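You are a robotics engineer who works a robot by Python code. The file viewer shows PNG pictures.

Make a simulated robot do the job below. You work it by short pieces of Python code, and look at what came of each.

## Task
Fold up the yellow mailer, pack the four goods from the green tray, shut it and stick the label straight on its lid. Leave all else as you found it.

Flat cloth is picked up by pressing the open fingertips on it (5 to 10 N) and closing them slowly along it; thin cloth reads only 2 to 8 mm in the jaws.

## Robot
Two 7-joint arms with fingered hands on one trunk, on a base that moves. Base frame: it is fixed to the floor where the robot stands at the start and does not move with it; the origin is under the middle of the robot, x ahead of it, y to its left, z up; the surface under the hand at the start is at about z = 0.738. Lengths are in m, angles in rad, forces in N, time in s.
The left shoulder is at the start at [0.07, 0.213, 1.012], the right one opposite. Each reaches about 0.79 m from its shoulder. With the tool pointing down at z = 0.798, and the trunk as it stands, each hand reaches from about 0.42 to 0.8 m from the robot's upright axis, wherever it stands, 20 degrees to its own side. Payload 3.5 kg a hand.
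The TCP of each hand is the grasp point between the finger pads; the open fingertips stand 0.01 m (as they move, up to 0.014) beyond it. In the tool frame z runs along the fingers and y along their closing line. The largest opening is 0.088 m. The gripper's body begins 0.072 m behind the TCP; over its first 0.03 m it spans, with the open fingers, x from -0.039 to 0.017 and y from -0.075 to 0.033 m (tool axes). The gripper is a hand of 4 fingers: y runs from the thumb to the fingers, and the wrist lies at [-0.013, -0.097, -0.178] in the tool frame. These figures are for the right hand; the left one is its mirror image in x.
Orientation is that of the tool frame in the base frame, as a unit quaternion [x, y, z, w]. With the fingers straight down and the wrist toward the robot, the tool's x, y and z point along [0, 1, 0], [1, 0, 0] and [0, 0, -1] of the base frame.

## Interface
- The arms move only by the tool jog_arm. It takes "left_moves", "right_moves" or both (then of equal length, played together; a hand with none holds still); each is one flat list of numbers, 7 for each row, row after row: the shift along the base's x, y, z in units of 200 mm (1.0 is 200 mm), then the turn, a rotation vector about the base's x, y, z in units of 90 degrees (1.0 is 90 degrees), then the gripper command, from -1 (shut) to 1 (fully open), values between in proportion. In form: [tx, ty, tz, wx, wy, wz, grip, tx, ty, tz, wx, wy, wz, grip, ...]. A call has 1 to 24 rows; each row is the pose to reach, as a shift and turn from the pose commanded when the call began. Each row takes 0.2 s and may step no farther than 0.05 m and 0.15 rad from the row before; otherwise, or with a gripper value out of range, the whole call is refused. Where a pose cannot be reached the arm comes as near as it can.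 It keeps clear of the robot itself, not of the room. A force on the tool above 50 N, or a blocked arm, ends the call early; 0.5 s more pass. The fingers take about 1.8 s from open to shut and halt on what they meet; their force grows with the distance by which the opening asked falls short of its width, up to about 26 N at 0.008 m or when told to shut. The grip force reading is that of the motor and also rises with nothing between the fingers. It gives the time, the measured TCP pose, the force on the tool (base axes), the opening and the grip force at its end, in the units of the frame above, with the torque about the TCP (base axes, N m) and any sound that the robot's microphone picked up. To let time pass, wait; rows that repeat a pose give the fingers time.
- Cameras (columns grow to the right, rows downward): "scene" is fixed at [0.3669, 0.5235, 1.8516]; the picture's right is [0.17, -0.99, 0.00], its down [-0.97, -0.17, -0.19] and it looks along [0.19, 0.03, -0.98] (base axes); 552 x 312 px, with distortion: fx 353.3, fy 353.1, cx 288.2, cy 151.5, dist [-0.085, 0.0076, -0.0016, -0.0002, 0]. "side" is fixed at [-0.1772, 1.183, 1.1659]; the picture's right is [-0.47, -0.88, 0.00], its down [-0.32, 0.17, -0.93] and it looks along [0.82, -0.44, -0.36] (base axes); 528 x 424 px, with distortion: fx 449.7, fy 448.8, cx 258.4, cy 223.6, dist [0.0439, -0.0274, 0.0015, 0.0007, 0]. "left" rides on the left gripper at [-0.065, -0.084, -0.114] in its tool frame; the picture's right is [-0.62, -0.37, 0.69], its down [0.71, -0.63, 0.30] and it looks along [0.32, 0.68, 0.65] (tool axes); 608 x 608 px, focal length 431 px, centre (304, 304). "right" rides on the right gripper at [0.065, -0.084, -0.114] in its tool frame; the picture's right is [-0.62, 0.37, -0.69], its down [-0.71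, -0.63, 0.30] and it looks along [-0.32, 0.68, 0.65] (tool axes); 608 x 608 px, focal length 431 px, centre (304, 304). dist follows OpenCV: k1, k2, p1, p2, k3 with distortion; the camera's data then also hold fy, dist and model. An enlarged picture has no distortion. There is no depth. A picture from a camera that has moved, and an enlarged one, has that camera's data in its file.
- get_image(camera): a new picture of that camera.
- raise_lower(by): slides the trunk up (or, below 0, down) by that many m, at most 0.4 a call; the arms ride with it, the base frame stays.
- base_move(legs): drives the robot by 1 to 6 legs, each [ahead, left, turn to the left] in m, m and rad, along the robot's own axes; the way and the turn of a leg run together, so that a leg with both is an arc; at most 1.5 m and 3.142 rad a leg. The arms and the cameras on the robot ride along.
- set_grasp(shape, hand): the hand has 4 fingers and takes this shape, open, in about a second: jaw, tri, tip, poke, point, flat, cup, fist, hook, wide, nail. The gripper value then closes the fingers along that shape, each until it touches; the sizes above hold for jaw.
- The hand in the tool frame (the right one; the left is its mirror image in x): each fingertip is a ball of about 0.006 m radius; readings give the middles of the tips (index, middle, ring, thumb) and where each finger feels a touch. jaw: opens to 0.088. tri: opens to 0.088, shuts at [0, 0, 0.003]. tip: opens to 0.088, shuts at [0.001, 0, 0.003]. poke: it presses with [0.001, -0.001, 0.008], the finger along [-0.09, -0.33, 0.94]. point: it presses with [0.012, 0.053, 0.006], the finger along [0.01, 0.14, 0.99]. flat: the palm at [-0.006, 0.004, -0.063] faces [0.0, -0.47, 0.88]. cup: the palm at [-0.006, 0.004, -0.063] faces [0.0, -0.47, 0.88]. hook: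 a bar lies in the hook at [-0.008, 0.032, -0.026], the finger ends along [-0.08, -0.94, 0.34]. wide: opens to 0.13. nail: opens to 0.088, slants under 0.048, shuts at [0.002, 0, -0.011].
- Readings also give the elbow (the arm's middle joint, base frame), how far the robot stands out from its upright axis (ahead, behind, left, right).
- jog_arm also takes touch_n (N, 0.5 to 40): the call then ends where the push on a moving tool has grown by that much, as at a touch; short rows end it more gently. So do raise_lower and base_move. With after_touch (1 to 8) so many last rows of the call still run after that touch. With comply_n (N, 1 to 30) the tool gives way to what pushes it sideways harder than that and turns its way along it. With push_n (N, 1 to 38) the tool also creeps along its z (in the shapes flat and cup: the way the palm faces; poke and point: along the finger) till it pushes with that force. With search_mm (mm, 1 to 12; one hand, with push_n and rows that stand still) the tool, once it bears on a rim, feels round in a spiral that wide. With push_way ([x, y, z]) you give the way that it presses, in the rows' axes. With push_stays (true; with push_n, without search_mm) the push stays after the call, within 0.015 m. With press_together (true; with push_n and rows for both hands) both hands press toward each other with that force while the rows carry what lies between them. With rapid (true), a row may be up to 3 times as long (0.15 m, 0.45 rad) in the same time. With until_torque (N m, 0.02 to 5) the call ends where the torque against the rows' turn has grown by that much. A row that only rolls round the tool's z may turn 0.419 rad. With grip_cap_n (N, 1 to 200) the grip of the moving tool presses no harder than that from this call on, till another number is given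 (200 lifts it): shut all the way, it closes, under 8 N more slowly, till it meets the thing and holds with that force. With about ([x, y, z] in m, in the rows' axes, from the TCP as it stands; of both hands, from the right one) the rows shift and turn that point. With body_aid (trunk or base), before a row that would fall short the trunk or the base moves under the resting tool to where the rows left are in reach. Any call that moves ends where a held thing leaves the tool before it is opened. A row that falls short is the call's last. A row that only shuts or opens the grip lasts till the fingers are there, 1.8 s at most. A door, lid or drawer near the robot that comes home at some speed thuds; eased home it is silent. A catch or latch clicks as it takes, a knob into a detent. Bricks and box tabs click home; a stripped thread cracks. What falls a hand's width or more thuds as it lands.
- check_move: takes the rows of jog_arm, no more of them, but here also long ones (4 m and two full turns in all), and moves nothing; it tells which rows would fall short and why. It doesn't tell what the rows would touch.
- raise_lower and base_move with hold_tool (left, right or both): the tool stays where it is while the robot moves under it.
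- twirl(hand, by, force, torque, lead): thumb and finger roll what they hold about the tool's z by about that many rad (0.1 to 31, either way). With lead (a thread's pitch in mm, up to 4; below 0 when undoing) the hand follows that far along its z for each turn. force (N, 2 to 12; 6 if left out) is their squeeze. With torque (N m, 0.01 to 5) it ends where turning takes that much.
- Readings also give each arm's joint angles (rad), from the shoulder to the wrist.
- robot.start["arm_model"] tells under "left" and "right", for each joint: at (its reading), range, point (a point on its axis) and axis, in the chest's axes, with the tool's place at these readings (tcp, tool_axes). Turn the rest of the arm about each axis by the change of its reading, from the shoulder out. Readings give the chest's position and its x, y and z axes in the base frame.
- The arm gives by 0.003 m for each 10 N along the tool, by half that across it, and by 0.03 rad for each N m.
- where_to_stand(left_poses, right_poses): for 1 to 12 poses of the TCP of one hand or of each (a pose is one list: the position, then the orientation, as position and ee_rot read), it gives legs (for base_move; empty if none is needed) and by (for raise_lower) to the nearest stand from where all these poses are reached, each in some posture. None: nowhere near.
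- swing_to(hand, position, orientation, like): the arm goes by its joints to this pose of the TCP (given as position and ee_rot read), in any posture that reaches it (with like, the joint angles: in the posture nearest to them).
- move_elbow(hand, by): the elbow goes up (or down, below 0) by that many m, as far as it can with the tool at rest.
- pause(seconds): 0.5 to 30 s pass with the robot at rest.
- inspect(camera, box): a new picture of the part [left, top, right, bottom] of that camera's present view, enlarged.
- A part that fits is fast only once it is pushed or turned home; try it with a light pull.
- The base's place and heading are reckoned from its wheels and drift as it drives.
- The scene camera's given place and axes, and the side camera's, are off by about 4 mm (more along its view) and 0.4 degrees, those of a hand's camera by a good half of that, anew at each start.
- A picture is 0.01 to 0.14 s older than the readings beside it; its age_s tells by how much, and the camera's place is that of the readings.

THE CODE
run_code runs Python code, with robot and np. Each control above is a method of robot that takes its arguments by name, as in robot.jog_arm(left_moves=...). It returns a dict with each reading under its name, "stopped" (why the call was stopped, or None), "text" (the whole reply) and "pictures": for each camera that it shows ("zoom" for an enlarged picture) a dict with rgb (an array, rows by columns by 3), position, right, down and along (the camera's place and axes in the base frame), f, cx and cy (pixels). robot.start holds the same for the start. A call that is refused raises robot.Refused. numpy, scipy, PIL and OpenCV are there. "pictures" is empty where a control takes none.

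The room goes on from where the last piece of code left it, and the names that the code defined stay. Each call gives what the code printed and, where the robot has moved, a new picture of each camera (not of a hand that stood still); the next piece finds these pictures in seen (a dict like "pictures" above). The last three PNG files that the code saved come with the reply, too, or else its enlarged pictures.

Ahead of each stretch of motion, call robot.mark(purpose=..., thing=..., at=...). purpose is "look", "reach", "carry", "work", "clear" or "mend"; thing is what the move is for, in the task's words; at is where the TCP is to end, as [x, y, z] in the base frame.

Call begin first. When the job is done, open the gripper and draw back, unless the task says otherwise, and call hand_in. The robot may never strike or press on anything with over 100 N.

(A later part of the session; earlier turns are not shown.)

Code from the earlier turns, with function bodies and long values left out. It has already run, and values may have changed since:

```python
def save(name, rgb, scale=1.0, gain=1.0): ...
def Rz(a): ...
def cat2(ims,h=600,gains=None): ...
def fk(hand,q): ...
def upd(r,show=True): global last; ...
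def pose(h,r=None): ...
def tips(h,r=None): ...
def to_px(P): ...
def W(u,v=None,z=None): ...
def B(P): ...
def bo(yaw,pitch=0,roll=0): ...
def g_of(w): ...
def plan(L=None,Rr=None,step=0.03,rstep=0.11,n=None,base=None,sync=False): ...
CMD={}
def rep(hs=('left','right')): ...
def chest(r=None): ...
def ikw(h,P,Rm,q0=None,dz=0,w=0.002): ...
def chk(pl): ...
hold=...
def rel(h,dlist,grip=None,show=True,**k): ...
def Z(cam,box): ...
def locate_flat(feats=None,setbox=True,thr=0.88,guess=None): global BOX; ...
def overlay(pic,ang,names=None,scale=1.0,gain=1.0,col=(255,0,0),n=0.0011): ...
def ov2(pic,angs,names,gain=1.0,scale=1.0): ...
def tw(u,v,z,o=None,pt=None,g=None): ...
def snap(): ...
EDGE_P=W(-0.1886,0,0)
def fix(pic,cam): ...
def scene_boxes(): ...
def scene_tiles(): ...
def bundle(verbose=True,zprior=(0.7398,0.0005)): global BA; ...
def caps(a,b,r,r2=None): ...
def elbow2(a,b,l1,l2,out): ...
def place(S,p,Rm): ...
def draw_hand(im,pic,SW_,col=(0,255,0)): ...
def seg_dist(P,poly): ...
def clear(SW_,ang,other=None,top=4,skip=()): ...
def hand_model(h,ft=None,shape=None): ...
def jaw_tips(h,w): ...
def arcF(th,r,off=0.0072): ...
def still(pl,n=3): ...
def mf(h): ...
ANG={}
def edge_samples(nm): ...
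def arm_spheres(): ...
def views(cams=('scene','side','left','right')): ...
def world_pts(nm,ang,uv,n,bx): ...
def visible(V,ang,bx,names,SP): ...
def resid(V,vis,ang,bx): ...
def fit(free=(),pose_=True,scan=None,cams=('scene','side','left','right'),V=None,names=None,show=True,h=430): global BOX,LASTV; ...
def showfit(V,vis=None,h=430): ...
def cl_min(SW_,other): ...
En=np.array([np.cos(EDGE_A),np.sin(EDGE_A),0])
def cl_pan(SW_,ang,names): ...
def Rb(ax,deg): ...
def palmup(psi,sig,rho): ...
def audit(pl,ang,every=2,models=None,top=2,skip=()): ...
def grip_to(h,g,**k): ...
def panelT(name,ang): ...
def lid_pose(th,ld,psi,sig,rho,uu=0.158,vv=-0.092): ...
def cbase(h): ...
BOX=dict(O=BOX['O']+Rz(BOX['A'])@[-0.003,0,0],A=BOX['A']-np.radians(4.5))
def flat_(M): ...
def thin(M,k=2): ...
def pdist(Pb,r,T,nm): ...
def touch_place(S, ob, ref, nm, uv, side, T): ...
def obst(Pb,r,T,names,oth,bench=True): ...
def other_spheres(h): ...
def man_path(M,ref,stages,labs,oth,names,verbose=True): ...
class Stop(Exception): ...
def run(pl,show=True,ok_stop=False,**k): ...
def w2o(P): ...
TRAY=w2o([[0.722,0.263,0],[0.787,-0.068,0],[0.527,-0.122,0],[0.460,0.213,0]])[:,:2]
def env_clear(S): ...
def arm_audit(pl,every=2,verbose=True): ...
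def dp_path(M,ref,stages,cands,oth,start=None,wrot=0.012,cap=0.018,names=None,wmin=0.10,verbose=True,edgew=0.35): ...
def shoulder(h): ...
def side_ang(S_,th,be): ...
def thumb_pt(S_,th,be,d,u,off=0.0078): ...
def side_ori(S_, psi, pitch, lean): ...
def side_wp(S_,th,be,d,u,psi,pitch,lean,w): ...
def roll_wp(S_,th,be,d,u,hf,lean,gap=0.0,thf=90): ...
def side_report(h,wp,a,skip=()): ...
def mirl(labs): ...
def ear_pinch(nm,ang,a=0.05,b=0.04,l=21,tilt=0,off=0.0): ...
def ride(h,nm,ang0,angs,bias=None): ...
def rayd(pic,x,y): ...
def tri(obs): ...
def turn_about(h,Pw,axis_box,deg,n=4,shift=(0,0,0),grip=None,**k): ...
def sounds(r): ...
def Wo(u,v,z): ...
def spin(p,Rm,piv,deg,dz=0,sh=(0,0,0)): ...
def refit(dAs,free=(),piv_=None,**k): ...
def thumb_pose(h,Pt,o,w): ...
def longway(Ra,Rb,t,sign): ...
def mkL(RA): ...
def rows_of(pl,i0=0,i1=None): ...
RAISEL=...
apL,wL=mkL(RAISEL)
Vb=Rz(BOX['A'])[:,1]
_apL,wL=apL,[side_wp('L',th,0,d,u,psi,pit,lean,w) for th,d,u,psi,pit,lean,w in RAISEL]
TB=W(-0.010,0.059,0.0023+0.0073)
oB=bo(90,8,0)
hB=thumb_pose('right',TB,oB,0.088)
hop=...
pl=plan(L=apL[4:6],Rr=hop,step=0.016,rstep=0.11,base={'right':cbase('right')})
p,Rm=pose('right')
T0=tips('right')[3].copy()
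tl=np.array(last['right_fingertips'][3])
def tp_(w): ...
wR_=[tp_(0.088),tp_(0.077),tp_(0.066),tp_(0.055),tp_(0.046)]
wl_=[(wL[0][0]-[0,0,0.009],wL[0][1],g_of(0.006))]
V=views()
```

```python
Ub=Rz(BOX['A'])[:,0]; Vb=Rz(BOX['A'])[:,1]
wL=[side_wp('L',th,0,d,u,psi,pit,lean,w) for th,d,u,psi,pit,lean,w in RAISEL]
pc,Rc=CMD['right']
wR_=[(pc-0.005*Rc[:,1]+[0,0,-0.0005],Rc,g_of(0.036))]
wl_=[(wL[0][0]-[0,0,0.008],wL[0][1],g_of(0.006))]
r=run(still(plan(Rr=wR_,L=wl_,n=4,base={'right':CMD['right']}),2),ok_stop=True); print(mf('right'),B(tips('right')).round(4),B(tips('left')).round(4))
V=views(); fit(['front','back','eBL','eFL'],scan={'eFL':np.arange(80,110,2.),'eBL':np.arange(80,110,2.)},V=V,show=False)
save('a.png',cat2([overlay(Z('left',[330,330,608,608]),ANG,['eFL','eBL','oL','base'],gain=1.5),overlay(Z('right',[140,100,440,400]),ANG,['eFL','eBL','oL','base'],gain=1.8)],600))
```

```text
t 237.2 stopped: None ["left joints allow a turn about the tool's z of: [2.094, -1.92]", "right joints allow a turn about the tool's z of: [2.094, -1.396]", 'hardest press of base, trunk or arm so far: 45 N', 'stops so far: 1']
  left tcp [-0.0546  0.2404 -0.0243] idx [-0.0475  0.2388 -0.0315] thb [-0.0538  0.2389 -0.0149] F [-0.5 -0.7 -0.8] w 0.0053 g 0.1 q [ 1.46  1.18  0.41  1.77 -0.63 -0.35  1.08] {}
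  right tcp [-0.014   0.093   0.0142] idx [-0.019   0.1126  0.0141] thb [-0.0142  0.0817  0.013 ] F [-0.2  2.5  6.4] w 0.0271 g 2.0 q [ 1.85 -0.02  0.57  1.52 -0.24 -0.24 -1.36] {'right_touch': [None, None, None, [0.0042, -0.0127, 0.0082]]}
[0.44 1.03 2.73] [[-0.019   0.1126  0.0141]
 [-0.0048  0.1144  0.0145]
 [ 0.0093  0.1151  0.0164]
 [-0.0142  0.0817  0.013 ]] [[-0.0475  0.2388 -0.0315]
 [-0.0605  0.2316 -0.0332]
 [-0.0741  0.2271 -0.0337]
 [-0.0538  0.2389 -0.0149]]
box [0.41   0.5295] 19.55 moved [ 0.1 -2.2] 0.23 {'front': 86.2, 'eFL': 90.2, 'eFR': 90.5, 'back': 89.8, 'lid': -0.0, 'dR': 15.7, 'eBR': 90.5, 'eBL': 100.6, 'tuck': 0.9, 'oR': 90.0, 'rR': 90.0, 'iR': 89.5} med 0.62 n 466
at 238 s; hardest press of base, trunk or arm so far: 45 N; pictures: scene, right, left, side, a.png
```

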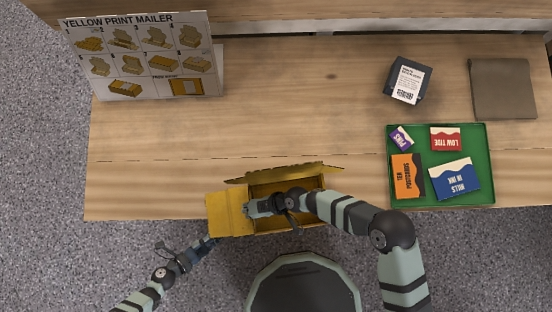

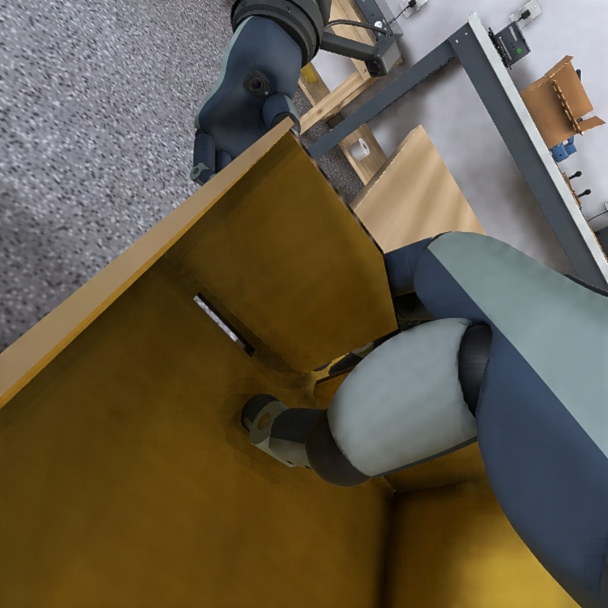

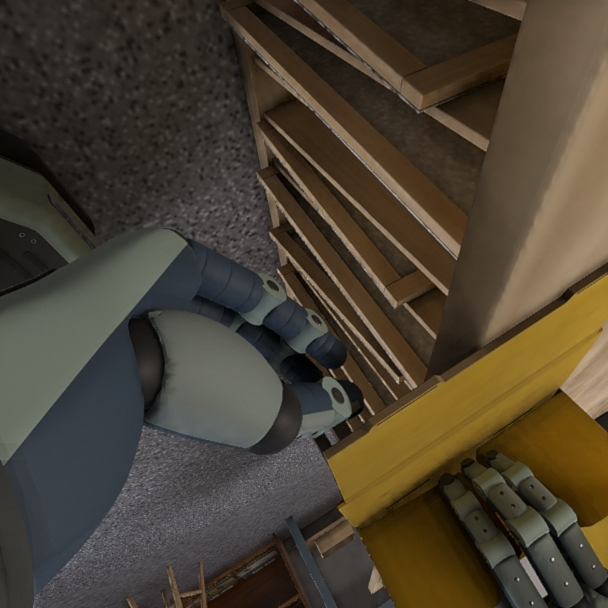

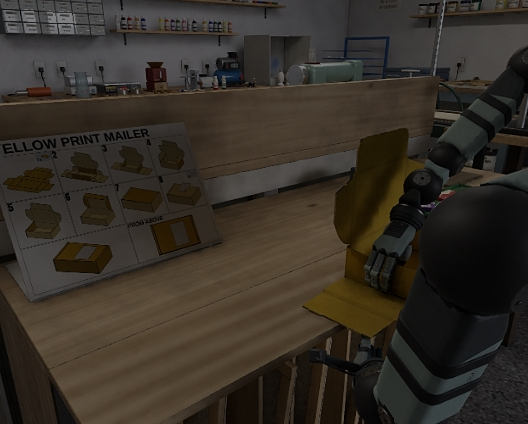

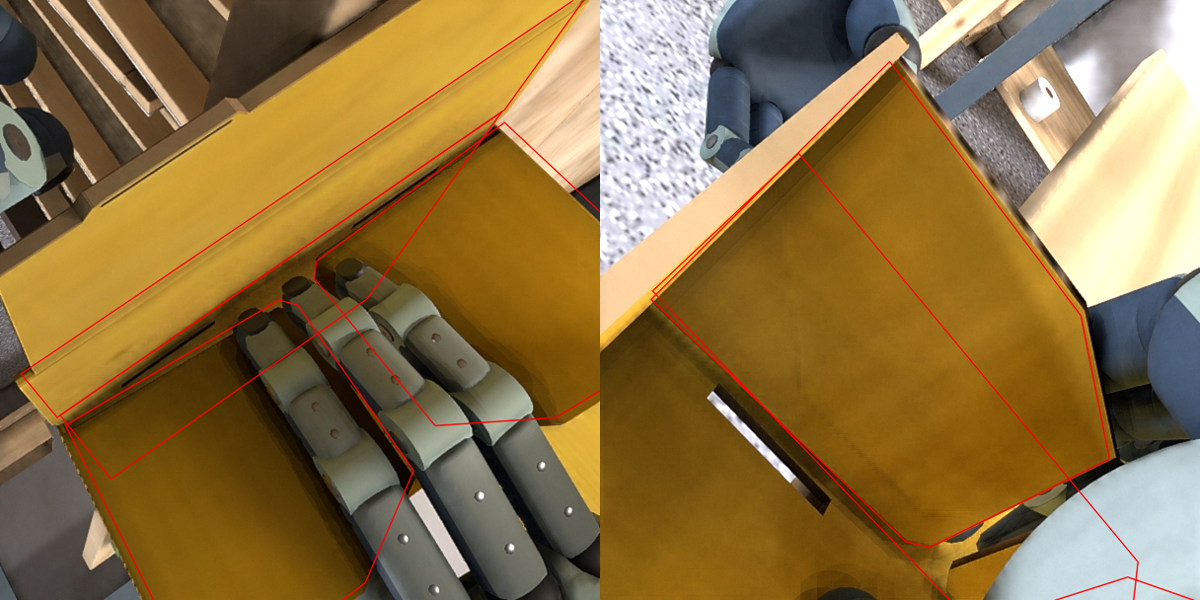

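```python
ANG.update(eBL=93)
r=hold('right',12,n=3)
ANG.update(_z=0,_r=0,_p=0); V=views(); fit(['_z','_r','_p','eFL','eBL'],V=V,h=330); print(B(tips('right')).round(4))
```

```text
t 238.8 stopped: None ["right joints allow a turn about the tool's z of: [2.094, -1.396]", 'hardest press of base, trunk or arm so far: 45 N', 'stops so far: 1']
  left tcp [-0.0539  0.2423 -0.0242] F [0.1 1.  0.6]
  right tcp [-0.0134  0.0957  0.0135] idx [-0.0178  0.1172  0.0135] thb [-0.014   0.0818  0.0113] F [-0.5 -1.  12.3] w 0.0294 g 0.7 q [ 1.85 -0.02  0.57  1.52 -0.24 -0.24 -1.35] {'right_touch': [None, None, [-0.0236, 0.0123, 0.0001], [0.0038, -0.0151, 0.0095]]}
box [0.4101 0.5274] 19.58 moved [-0.6 -2. ] 0.03 {'front': 86.2, 'eFL': 90.3, 'eFR': 90.5, 'back': 89.8, 'lid': -0.0, 'dR': 15.7, 'eBR': 90.5, 'eBL': 93.2, 'tuck': 0.9, 'oR': 90.0, 'rR': 90.0, 'iR': 89.5, '_z': 1.3, '_r': -0.0, '_p': 0.3} med 0.57 n 466
[[-0.0172  0.1192  0.0135]
 [-0.0033  0.1189  0.0133]
 [ 0.0098  0.1155  0.0149]
 [-0.0134  0.0838  0.0113]]
at 239 s; hardest press of base, trunk or arm so far: 45 N; pictures: scene, side, fit.png
```

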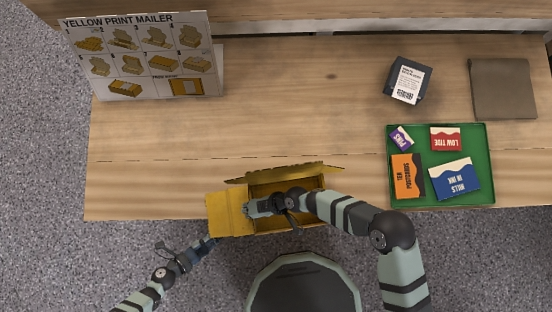

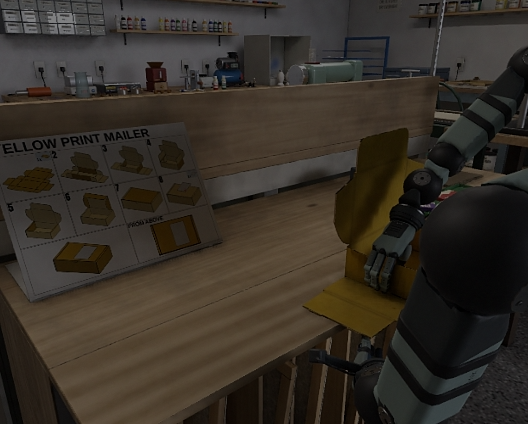

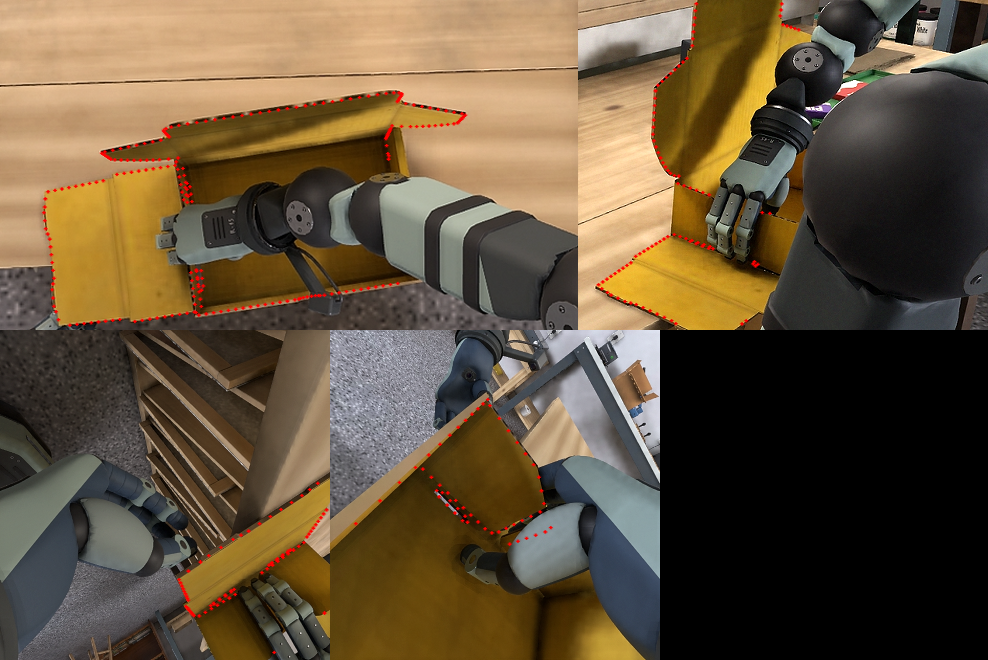

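```python
for k in ('_z','_r','_p'): ANG.pop(k,None)
RAISEL=[(0,0.048,-0.055,58,-100,0,0.006),(12,0.048,-0.054,60,-100,0,0.006),(23,0.048,-0.049,65,-99,0,0.006),(33,0.048,-0.04,72,-98,0,0.006),(46,0.047,-0.029,80,-98,0,0.024),(60,0.046,-0.022,87,-99,0,0.046),(74,0.046,-0.02,90,-96,0,0.068),(87,0.046,-0.02,90,-87,0,0.078)]
wL=[side_wp('L',th,0,d,u,psi,pit,lean,w) for th,d,u,psi,pit,lean,w in RAISEL]
robot.mark(purpose="work",thing="yellow mailer: raise the left side wall",at=wL[3][0].round(3).tolist())
r=run(still(plan(L=[(wL[0][0]-[0,0,0.004],)+wL[0][1:]]+wL[1:4],step=0.012,rstep=0.1),1)); print(B(tips('left')).round(4))
ANG.update(oL=32,rL=0,iL=0); V=views(); fit(['oL','rL','iL','eFL','eBL'],scan={'oL':np.arange(10,40,3.)},V=V,h=330)
```

```text
t 241.3 stopped: None ["left joints allow a turn about the tool's z of: [2.618, -3.491]", 'hardest press of base, trunk or arm so far: 45 N', 'stops so far: 1']
  left tcp [-0.0395  0.2237  0.0529] idx [-0.0332  0.2207  0.0455] thb [-0.0392  0.2227  0.0619] F [-0.4  1.  -1.5] w 0.0062 g 0.0 q [ 1.97  1.22  0.26  1.87 -0.23 -0.56  1.06] {'left_touch': [None, None, None, [0.0047, -0.01, 0.0085]]}
  right tcp [-0.0127  0.098   0.0143] F [ 0.2  2.1 10. ]
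[[-0.0332  0.2207  0.0455]
 [-0.0475  0.2169  0.044 ]
 [-0.0619  0.2157  0.0437]
 [-0.0392  0.2227  0.0619]]
box [0.4105 0.5279] 19.59 moved [0.6 0.3] 0.01 {'front': 86.2, 'eFL': 86.9, 'eFR': 90.5, 'back': 89.8, 'lid': -0.0, 'dR': 15.7, 'eBR': 90.5, 'eBL': 97.6, 'tuck': 0.9, 'oR': 90.0, 'rR': 90.0, 'iR': 89.5, 'oL': 39.3, 'rL': -40.4, 'iL': 33.7} med 0.6 n 474
at 241 s; hardest press of base, trunk or arm so far: 45 N; pictures: scene, left, side, fit.png
```

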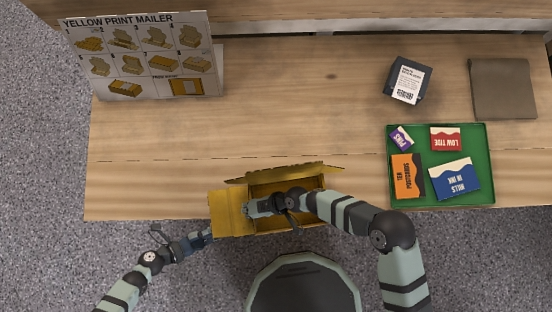

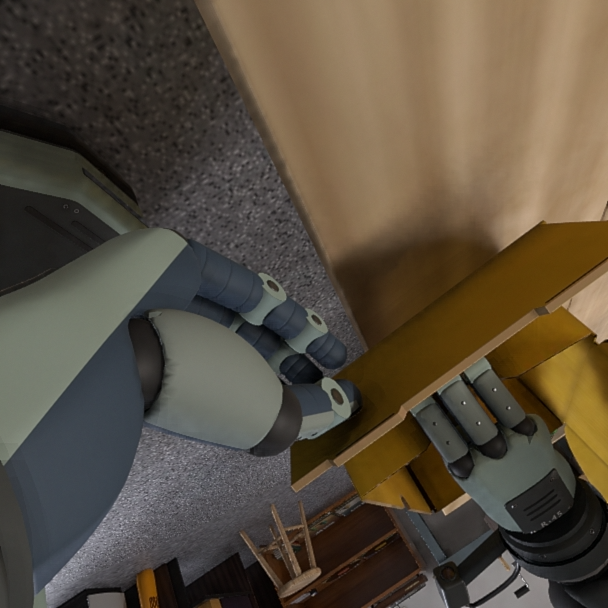

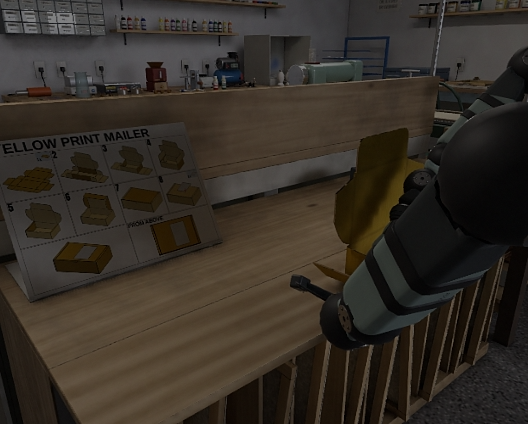

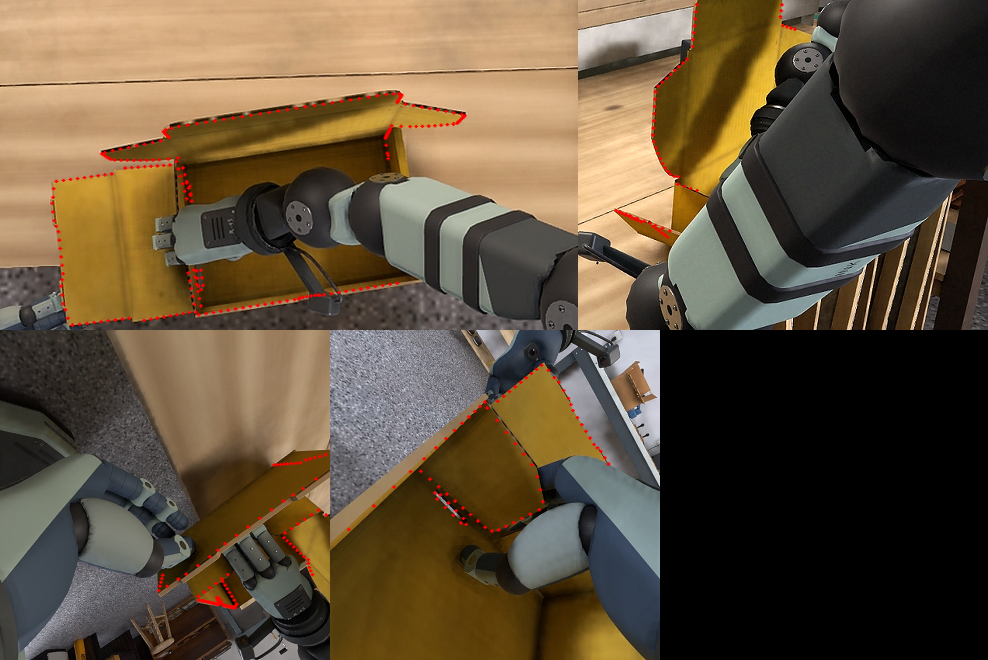

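```python
ANG.update(oL=34,rL=0,iL=0,eFL=88,eBL=88); Ub=Rz(BOX['A'])[:,0]; Vb=Rz(BOX['A'])[:,1]
p,Rm=pose('right'); holdC=(W(0.003,-0.036,0.019),bo(76,-3,0),g_of(0.004))
hop=[(p+[0,0,0.012]+0.001*Vb,Rm,g_of(0.036)),(p+[0,0,0.062]+0.003*Vb,Rm,g_of(0.036)),(W(-0.008,0.05,0.082),bo(85,4,0),g_of(0.022)),(W(0.0,-0.015,0.055),bo(79,0,0),g_of(0.004)),holdC]
pl=plan(Rr=hop,step=0.022,rstep=0.12,base={'right':cbase('right')}); print(chk(pl)); audit(pl,ANG,1,top=3)
Hr=place(hand_model('right',jaw_tips('right',0.004),'jaw'),holdC[0]-[0,0,0.006],holdC[1])
ROLLL=[(88,8,0.045,0.036,0,0.001),(90,24,0.046,0.038,0,0.0005),(90,46,0.047,0.04,3,0),(90,68,0.047,0.04,6,0),(90,90,0.046,0.036,8,0),(90,120,.045,.031,10,0),(90,138,.045,.027,10,0),(90,156,.045,.023,10,0),(90,170,.045,.02,10,0),(90,180,.045,.024,10,0)]
wOL=[roll_wp('L',th,be,d,-0.02,hf,lean,gap)[0] for th,be,d,hf,lean,gap in ROLLL]
for w,r_ in zip(wOL,ROLLL):
    H=place(hand_model('left',jaw_tips('left',(w[2]+1)*0.044),'jaw'),w[0],w[1]); a=dict(ANG,**side_ang('L',r_[0],r_[1]))
    print(r_[1],clear(H,a,Hr,top=3,skip=('eFL','eBL','oL','iL','rL','base','bench')),'| R:',clear(Hr,a,None,top=2,skip=('base','bench')))
```

```text
N=11 every row is in reach
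0 r: ring/eBL 2 middle/eFL 3 index/eFL 3
1 r: ring/eBL 3 index/eFL 4 middle/eFL 4
2 r: index/eFL 9 middle/eFL 14 ring/eBL 15
3 r: index/eFL 11 ring/eBL 16 middle/eFL 17
4 r: index/eFL 27 ring/eBL 29 middle/eFL 32
5 r: wrist/lid 33 wrist/tuck 39 index/eFL 41
6 r: wrist/lid 32 palm/lid 38 wrist/tuck 39
7 r: wrist/lid 31 palm/lid 35 ring/lid 37
8 r: wrist/lid 30 palm/lid 32 ring/lid 33
9 r: index/base 25 middle/base 26 thumb/base 26
10 r: index/base 7 middle/base 7 thumb/base 8
8 ring/front 30 middle/front 42 index/front 56 | R: wrist/iR 25 wrist/rR 25
24 ring/front 29 cam/dL 36 middle/front 42 | R: wrist/iR 25 wrist/rR 25
46 cam/dL 26 ring/front 33 middle/front 46 | R: wrist/iR 25 wrist/rR 25
68 cam/dL 29 cam/tuck 29 cam/lid 30 | R: wrist/iR 25 wrist/rR 25
90 cam/tuck 25 cam/lid 27 cam/dL 29 | R: wrist/iR 25 wrist/rR 25
120 cam/tuck 31 cam/lid 31 ring/front 32 | R: wrist/iR 25 wrist/rR 25
138 palm/front 28 ring/front 30 cam/lid 31 | R: wrist/iR 25 wrist/rR 25
156 palm/front 24 ring/front 29 cam/lid 31 | R: wrist/iR 25 wrist/rR 25
170 palm/front 22 ring/front 28 cam/lid 31 | R: wrist/iR 25 wrist/rR 25
180 palm/front 20 ring/front 27 cam/lid 28 | R: wrist/iR 25 wrist/rR 25
at 241 s; hardest press of base, trunk or arm so far: 45 N; pictures: scene, side
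```

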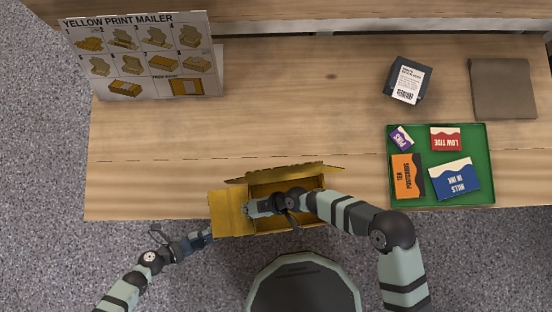

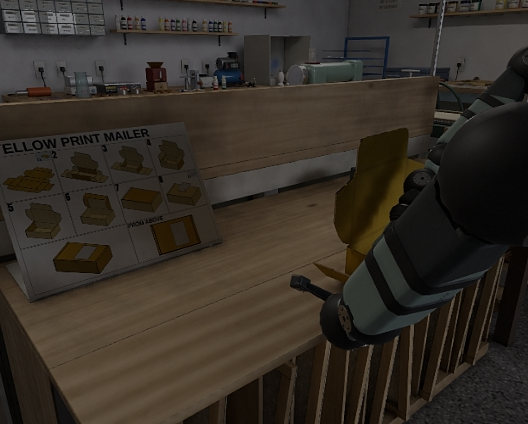

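```python
robot.mark(purpose="reach",thing="yellow mailer's floor, to hold it down",at=holdC[0].round(3).tolist())
r=run(pl,ok_stop=True,show=False); print(r['stopped'],sounds(r))
if not r['stopped']:
    r=rel('right',[(0,0,-0.004),(0,0,-0.008),(0,0,-0.012)],touch_n=6,show=False)
    r=hold('right',22)
V=views(); fit(['oL','eFL','eBL'],scan={'oL':np.arange(10,40,3.)},V=V,h=330)
```

```text
stopped in row 3 (right hand): the held thing left the tool; the commanded pose is now the measured one []
box [0.4145 0.5219] 20.49 moved [ 1.7 -6.9] 0.9 {'front': 86.2, 'eFL': 94.4, 'eFR': 90.5, 'back': 89.8, 'lid': -0.0, 'dR': 15.7, 'eBR': 90.5, 'eBL': 93.5, 'tuck': 0.9, 'oR': 90.0, 'rR': 90.0, 'iR': 89.5, 'oL': 31.6, 'rL': 0.0, 'iL': 0.0} med 2.2 n 465
at 242 s; hardest press of base, trunk or arm so far: 45 N; pictures: scene, right, side, fit.png
```

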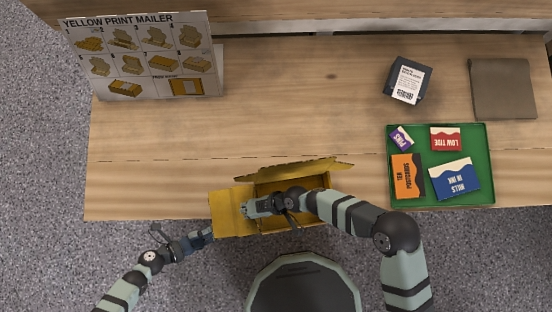

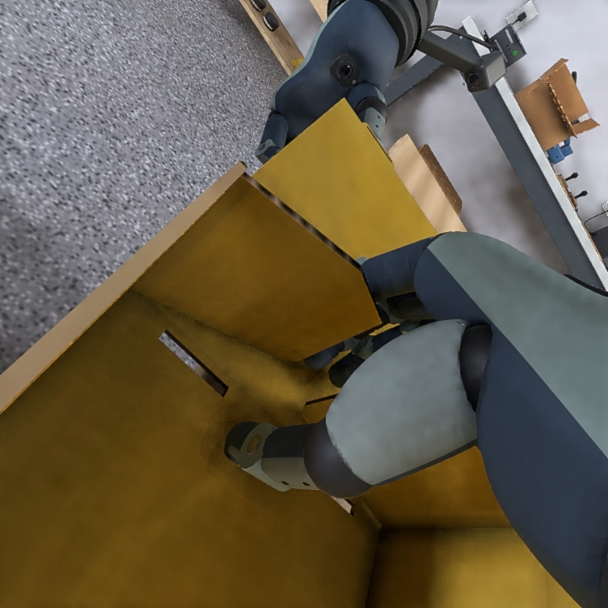

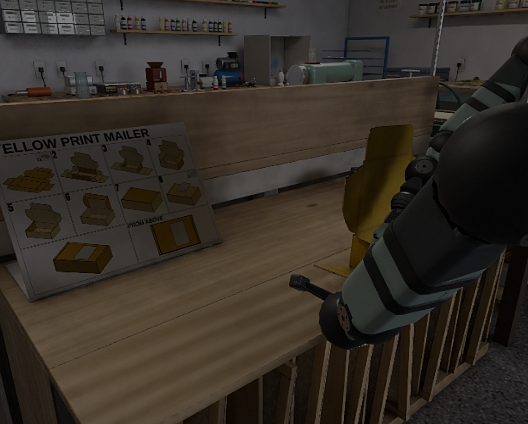

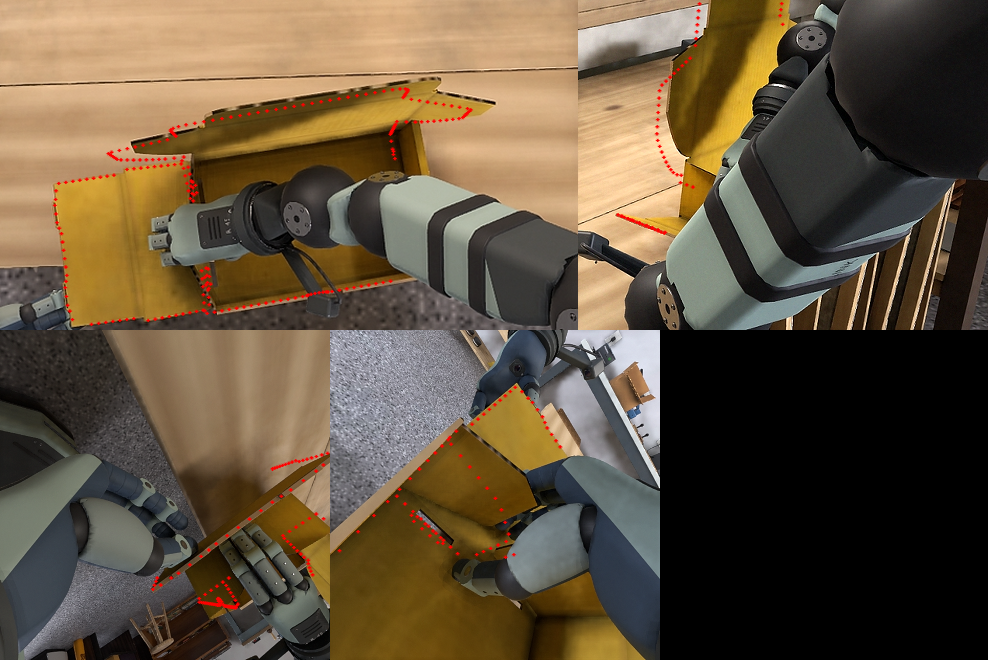

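```python
rep()
ANG.update(_z=10,_r=5,_p=0,oL=18,eFL=78,eBL=78)
for i in range(2):
    V=views(); fit(['_z','_r','_p','oL','eFL','eBL'],scan={'_r':np.arange(0,10,1.),'oL':np.arange(6,34,3.),'eFL':np.arange(64,95,3.),'eBL':np.arange(64,95,3.)},V=V,h=330,show=(i==1))
print(B(tips('right')).round(4),B(tips('left')).round(4))
```

```text
t 242.3 stopped: stopped in row 3 (right hand): the held thing left the tool; the commanded pose is now the measured one ["right joints allow a turn about the tool's z of: [2.094, -1.571]", 'hardest press of base, trunk or arm so far: 45 N', 'stops so far: 1', 'stopped in row 3 (right hand): the held thing left the tool; the commanded pose is now the measured one']
  left tcp [-0.0382  0.2292  0.053 ] idx [-0.0319  0.2261  0.0456] thb [-0.0368  0.2278  0.0635] F [ 0.1  0.3 -0.3] w 0.0051 g 0.2 q [ 1.98  1.22  0.26  1.88 -0.23 -0.55  1.06] {'left_touch': [None, None, None, [-0.0004, -0.0148, 0.0059]]}
  right tcp [-0.0149  0.1069  0.0376] idx [-0.0197  0.1312  0.038 ] thb [-0.0154  0.0823  0.0329] F [0.  0.1 0.9] w 0.0363 g 0.0 q [ 1.92 -0.01  0.58  1.57 -0.23 -0.25 -1.32] {}
box [0.4162 0.5141] 20.43 moved [-1.2 -7.9] -0.06 {'front': 86.2, 'eFL': 69.2, 'eFR': 90.5, 'back': 89.8, 'lid': -0.0, 'dR': 15.7, 'eBR': 90.5, 'eBL': 88.2, 'tuck': 0.9, 'oR': 90.0, 'rR': 90.0, 'iR': 89.5, 'oL': 18.1, 'rL': 0.0, 'iL': 0.0, '_z': 8.4, '_r': 4.8, '_p': 0.9} med 0.59 n 450
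box [0.4161 0.5139] 20.39 moved [-0.2 -0.2] -0.04 {'front': 86.2, 'eFL': 90.9, 'eFR': 90.5, 'back': 89.8, 'lid': -0.0, 'dR': 15.7, 'eBR': 90.5, 'eBL': 89.8, 'tuck': 0.9, 'oR': 90.0, 'rR': 90.0, 'iR': 89.5, 'oL': 18.3, 'rL': 0.0, 'iL': 0.0, '_z': 8.1, '_r': 4.7, '_p': 1.0} med 0.61 n 444
[[-0.0187  0.1393  0.038 ]
 [-0.003   0.1393  0.0377]
 [ 0.0103  0.1391  0.0405]
 [-0.0142  0.0904  0.0329]] [[-0.031   0.2341  0.0456]
 [-0.0454  0.2305  0.0441]
 [-0.0598  0.2296  0.0438]
 [-0.0359  0.2359  0.0635]]
at 242 s; hardest press of base, trunk or arm so far: 45 N; pictures: fit.png
```

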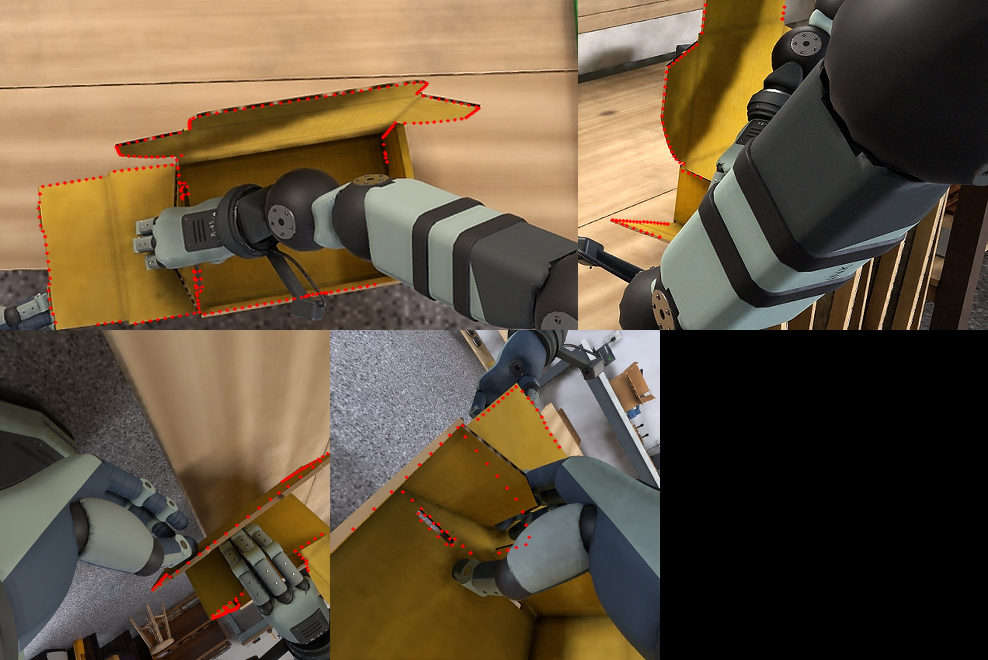

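```python
AT=dict(ANG,eFL=70,eBL=76); ANG.update(eFL=70,eBL=76); AF={k:v for k,v in ANG.items() if not k.startswith('_')}; AF.update(oL=30)
Ub=Rz(BOX['A'])[:,0]; Vb=Rz(BOX['A'])[:,1]
def show_pose(h,w,a,skip=('base','bench')):
    ww=(w[2]+1)*0.044; print([B(w[0]+w[1]@t).round(3).tolist() for t in jaw_tips(h,ww)[[0,3]]],side_report(h,w,a,skip=skip))
for pit in (16,20):
    print(pit)
    show_pose('right',thumb_pose('right',W(-0.010,0.054,0.024),bo(90,pit-3,0),0.088),AT)
    show_pose('right',thumb_pose('right',W(-0.010,0.054,0.0096),bo(90,pit,0),0.088),AF)
    for ww,e in ((0.06,92),(0.054,97),(0.048,102)):
        show_pose('right',thumb_pose('right',W(-0.010,0.054,0.0096),bo(90,pit,0),ww),dict(AF,oL=66,eFL=e,eBL=e))
```

```text
16
[[-0.015, 0.152, 0.045], [-0.01, 0.054, 0.023]] index/oL 2 middle/oL 3 index/eFL 5 ring/oL 5 middle/eFL 11 ring/eBL 14 | env 17 bench
[[-0.015, 0.151, 0.036], [-0.01, 0.054, 0.009]] index/oL 4 middle/oL 5 index/eFL 5 ring/oL 7 middle/eFL 10 ring/eBL 14 | env 3 bench
[[-0.015, 0.124, 0.028], [-0.01, 0.054, 0.009]] middle/oL -6 index/oL -5 ring/oL -3 middle/rL 5 index/eFL 6 ring/rL 6 | env 3 bench
[[-0.015, 0.118, 0.026], [-0.01, 0.054, 0.009]] middle/oL -2 index/oL -1 ring/oL 0 index/eFL 6 ring/eBL 7 middle/rL 9 | env 3 bench
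[[-0.015, 0.112, 0.025], [-0.01, 0.054, 0.009]] middle/oL 2 index/oL 2 ring/oL 4 index/eFL 6 ring/eBL 6 middle/eFL 10 | env 3 bench
20
[[-0.015, 0.15, 0.052], [-0.01, 0.054, 0.023]] index/eFL 7 index/oL 9 middle/oL 9 middle/eFL 12 ring/oL 12 ring/eBL 16 | env 17 bench
[[-0.015, 0.148, 0.042], [-0.01, 0.054, 0.009]] index/eFL 5 middle/eFL 10 index/oL 11 middle/oL 12 ring/eBL 13 middle/eBL 14 | env 3 bench
[[-0.015, 0.122, 0.033], [-0.01, 0.054, 0.009]] index/oL -2 middle/oL -2 ring/oL 0 ring/eBL 5 index/eFL 6 middle/eFL 8 | env 3 bench
[[-0.015, 0.117, 0.031], [-0.01, 0.054, 0.009]] index/oL 2 middle/oL 2 ring/oL 4 ring/eBL 5 index/eFL 6 middle/eFL 8 | env 3 bench
[[-0.015, 0.111, 0.029], [-0.01, 0.054, 0.009]] ring/eBL 5 index/eFL 6 middle/oL 6 index/oL 6 ring/oL 8 middle/eFL 9 | env 3 bench
at 242 s; hardest press of base, trunk or arm so far: 45 N; pictures: none, as the robot has not moved
```

```python
robot.mark(purpose="mend",thing="yellow mailer: press it flat and draw the left ears in again",at=W(-0.01,0.085,0.025).round(3).tolist())
w1=thumb_pose('right',W(-0.010,0.054,0.027),bo(90,17,0),0.088); w2=thumb_pose('right',W(-0.010,0.054,0.013),bo(90,20,0),0.088)
run(plan(Rr=[w1],n=6),show=False); run(plan(Rr=[w2],n=3),show=False)
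r=rel('right',[(0,0,-0.004),(0,0,-0.008),(0,0,-0.012)],touch_n=6)
p,Rm=pose('right'); print(B(tips('right')).round(4))
T0=tips('right')[3].copy(); T0[2]=0.7375+0.0096-0.007
tl=np.array(last['right_fingertips'][3]); print(tl)
def tp_(w): return (T0-Rm@np.array([tl[0],-w/2-0.006,0.001+0.002*(0.088-w)/0.044]),Rm,g_of(w))
wR_=[tp_(0.088),tp_(0.088),tp_(0.076),tp_(0.063),tp_(0.051)]
r=run(plan(Rr=wR_[:1],n=2),ok_stop=True,show=False); print(last['right_contact_force'])
r=run(still(plan(Rr=wR_[2:],n=9,base={'right':CMD['right']}),2),ok_stop=True); print(mf('right'),B(tips('right')).round(4),B(tips('left')).round(4))
ANG=dict(AF,eFL=92,eBL=92); V=views(); fit(['oL','eFL','eBL'],scan={'oL':np.arange(14,40,3.)},V=V,h=330)
```

```text
t 246.8 stopped: stopped in row 3 (right hand): the force on the tool changed by as much as was asked; the commanded pose now lies on the row's line, as far along as the tool got ["right joints allow a turn about the tool's z of: [2.793, -1.92]", 'hardest press of base, trunk or arm so far: 45 N', 'stops so far: 1', "stopped in row 3 (right hand): the force on the tool changed by as much as was asked; the commanded pose now lies on the row's line, as far along as the tool got"]
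  left tcp [-0.0367  0.2378  0.0517] F [ 0.3  0.2 -0.7]
  right tcp [-0.009   0.1019  0.0277] idx [-0.0144  0.1495  0.0413] thb [-0.0095  0.0549  0.0103] F [ 0.2 -0.1  0.2] w 0.0814 g 0.1 q [ 1.78  0.13  0.56  1.53 -0.44 -0.29 -1.46] {'right_touch': [None, None, None, [0.0033, -0.0556, 0.0059]]}
[[-0.0144  0.1495  0.0413]
 [ 0.001   0.1493  0.0415]
 [ 0.0157  0.1503  0.044 ]
 [-0.0095  0.0549  0.0103]]
[ 0.0006 -0.0502  0.0004]
[0.5, -3.1, 14.6]
t 250.4 stopped: None ["right joints allow a turn about the tool's z of: [2.967, -2.094]", 'hardest press of base, trunk or arm so far: 45 N', 'stops so far: 1']
  left tcp [-0.0374  0.2393  0.0531] F [-0.3  0.7 -1. ]
  right tcp [-0.0081  0.0861  0.0227] idx [-0.0133  0.1161  0.0295] thb [-0.0085  0.0572  0.0094] F [ 0.1  5.6 16.1] w 0.0557 g 0.0 q [ 1.77  0.16  0.53  1.53 -0.47 -0.3  -1.49] {'right_touch': [None, None, None, [0.0035, -0.0345, 0.0085]]}
[ 0.14  3.94 12.46] [[-0.0133  0.1161  0.0295]
 [ 0.0011  0.1167  0.0313]
 [ 0.015   0.116   0.0344]
 [-0.0085  0.0572  0.0094]] [[-0.0311  0.2361  0.0457]
 [-0.0455  0.2331  0.0448]
 [-0.0599  0.2316  0.0439]
 [-0.0373  0.2371  0.0631]]
box [0.4311 0.4846] 22.4 moved [  3.8 -32.6] 2.02 {'front': 86.2, 'eFL': 67.7, 'eFR': 90.5, 'back': 89.8, 'lid': -0.0, 'dR': 15.7, 'eBR': 90.5, 'eBL': 92.5, 'tuck': 0.9, 'oR': 90.0, 'rR': 90.0, 'iR': 89.5, 'oL': 7.2, 'rL': 0.0, 'iL': 0.0} med 1.19 n 467
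at 250 s; hardest press of base, trunk or arm so far: 45 N; pictures: scene, right, side, fit.png
```

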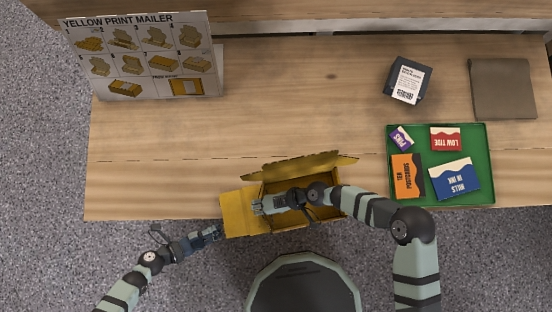

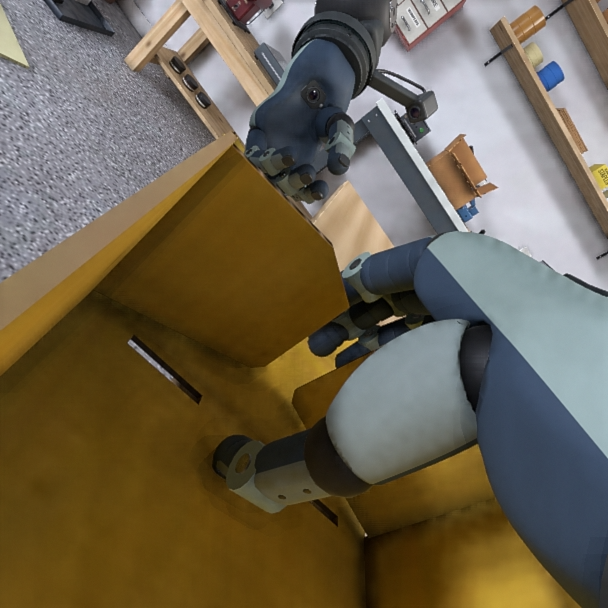

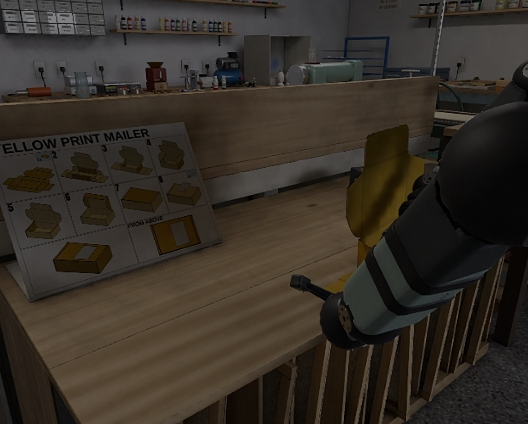

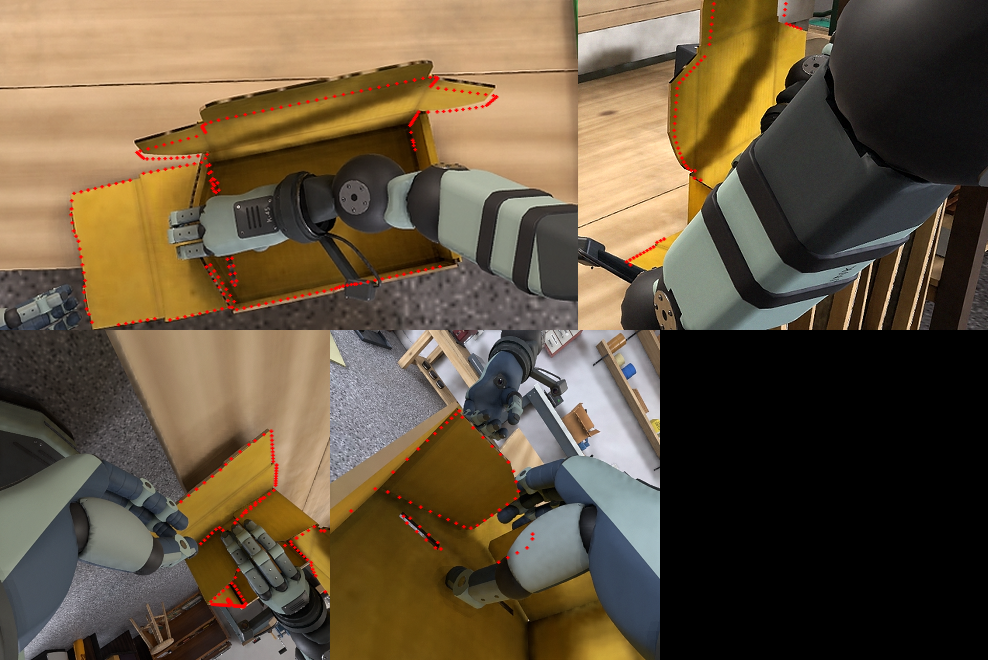

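```python
ANG.update(eBL=67,eFL=67,_z=0,_r=0,_p=0)
for i in range(2):
    V=views(); fit(['_z','_r','_p','oL','back','front','lid','eFL','eBL'],scan={'back':np.arange(80,94,1.),'_p':np.arange(-5,5,1.)},V=V,h=330,show=(i==1))
print(B(tips('right')).round(4),B(tips('left')).round(4))
for v in (-0.11,0,0.12,0.24): print(v,-(W(0,v,0)-EDGE_P)@En)
print(B(np.c_[TRAY,np.zeros(4)])[:,:2].round(3))
```

```text
box [0.4295 0.4844] 22.2 moved [-1.5  0.4] -0.2 {'front': 87.0, 'eFL': 67.3, 'eFR': 90.5, 'back': 86.7, 'lid': 0.2, 'dR': 15.7, 'eBR': 90.5, 'eBL': 67.6, 'tuck': 0.9, 'oR': 90.0, 'rR': 90.0, 'iR': 89.5, 'oL': 7.6, 'rL': 0.0, 'iL': 0.0, '_z': -0.7, '_r': 0.0, '_p': 0.1} med 0.62 n 476
box [0.4295 0.4843] 22.2 moved [-0.1 -0. ] -0.0 {'front': 86.9, 'eFL': 67.6, 'eFR': 90.5, 'back': 86.5, 'lid': 0.4, 'dR': 15.7, 'eBR': 90.5, 'eBL': 70.0, 'tuck': 0.9, 'oR': 90.0, 'rR': 90.0, 'iR': 89.5, 'oL': 7.7, 'rL': 0.0, 'iL': 0.0, '_z': -0.7, '_r': -0.0, '_p': 0.0} med 0.6 n 473
[[-0.0109  0.1488  0.0295]
 [ 0.0035  0.149   0.0313]
 [ 0.0174  0.1479  0.0344]
 [-0.008   0.0898  0.0094]] [[-0.0249  0.2694  0.0457]
 [-0.0393  0.2669  0.0448]
 [-0.0538  0.2658  0.0439]
 [-0.031   0.2705  0.0631]]
-0.11 -0.0687939204062745
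0 -0.050091340162984735
0.12 -0.02968852535212319
0.24 -0.009285710541261658
[[ 0.19  -0.312]
 [ 0.131 -0.645]
 [-0.131 -0.601]
 [-0.072 -0.264]]
at 250 s; hardest press of base, trunk or arm so far: 45 N; pictures: fit.png
```

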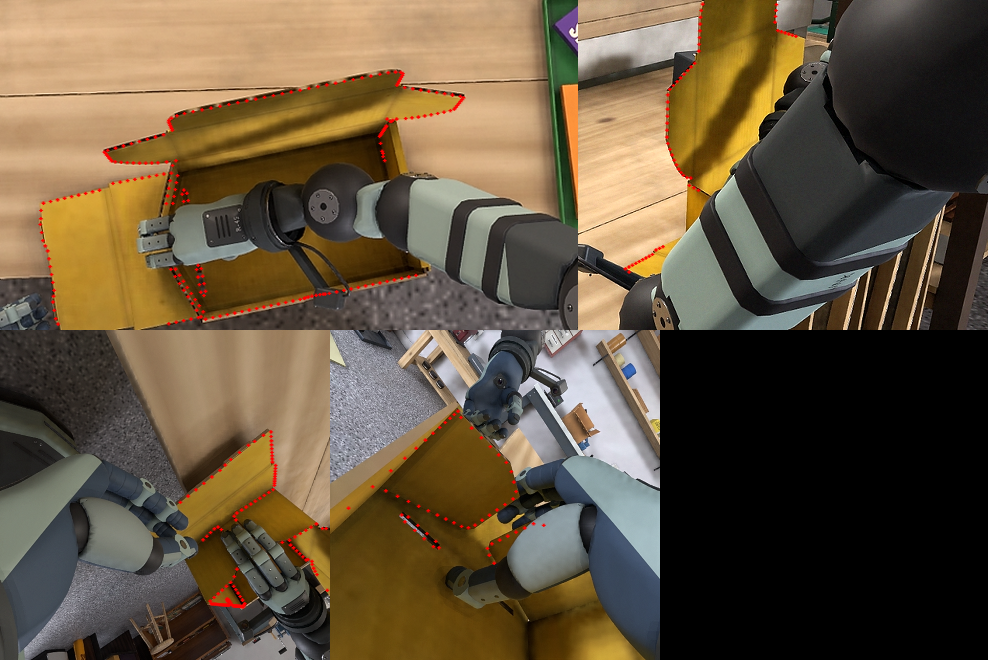

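```python
for k in ('_z','_r','_p'): ANG.pop(k,None)
ANG.update(eBL=67.6); Ub=Rz(BOX['A'])[:,0]; Vb=Rz(BOX['A'])[:,1]
for pit in (26,32,38):
    print(pit)
    for ww,e in ((0.022,90),(0.016,95)):
        w=thumb_pose('right',W(-0.008,0.090,0.0096),bo(90,pit,0),ww)
        show_pose('right',w,dict(ANG,oL=70,eFL=e,eBL=e))
    pl=plan(Rr=[w]); print(chk(pl)); arm_audit(pl)
    c_,C_=chest(); q,_,_=ikw('right',w[0],w[1]); pts=fk('right',q)[2]@C_.T+c_; print('  wrist/elbow',B(pts[5]).round(3),B(pts[4]).round(3),B(pts[3]).round(3))
```

```text
26
[[-0.013, 0.121, 0.023], [-0.008, 0.09, 0.009]] index/oL -8 middle/oL -8 ring/oL -8 cam/front -1 middle/rL 0 ring/rL 1 | env 3 bench
[[-0.013, 0.116, 0.021], [-0.008, 0.09, 0.009]] middle/oL -6 index/oL -6 ring/oL -4 cam/front -2 ring/eBL 2 index/eFL 3 | env 3 bench
N=1 every row is in reach
right arm clearance 93 mm ('bench', 0) lowest wrist 0.135
  wrist/elbow [ 0.005 -0.063  0.135] [-0.023 -0.123  0.165] [-0.124 -0.213  0.342]
32
[[-0.013, 0.12, 0.026], [-0.008, 0.091, 0.009]] cam/front -13 middle/oL -5 index/oL -5 ring/oL -3 ring/eBL 0 index/eFL 2 | env 3 bench
[[-0.013, 0.115, 0.023], [-0.008, 0.091, 0.009]] cam/front -15 middle/oL -2 index/oL -2 ring/oL -0 ring/eBL 0 index/eFL 1 | env 3 bench
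N=2 every row is in reach
right arm clearance 76 mm ('bench', 1) lowest wrist 0.118
  wrist/elbow [ 0.005 -0.076  0.118] [-0.026 -0.137  0.141] [-0.128 -0.225  0.32 ]
38
[[-0.013, 0.118, 0.029], [-0.008, 0.091, 0.009]] cam/front -17 ring/eBL -2 wrist/iR -2 wrist/rR -2 index/oL -1 index/eFL -1 | env 3 bench
[[-0.013, 0.113, 0.026], [-0.008, 0.091, 0.009]] cam/front -18 wrist/iR -5 wrist/rR -5 ring/eBL -1 index/eFL -1 wrist/oR -0 | env 3 bench
N=3 every row is in reach
right arm clearance 58 mm ('bench', 2) lowest wrist 0.100
  wrist/elbow [ 0.005 -0.086  0.1  ] [-0.03  -0.147  0.117] [-0.133 -0.233  0.296]
at 250 s; hardest press of base, trunk or arm so far: 45 N; pictures: scene, side
```

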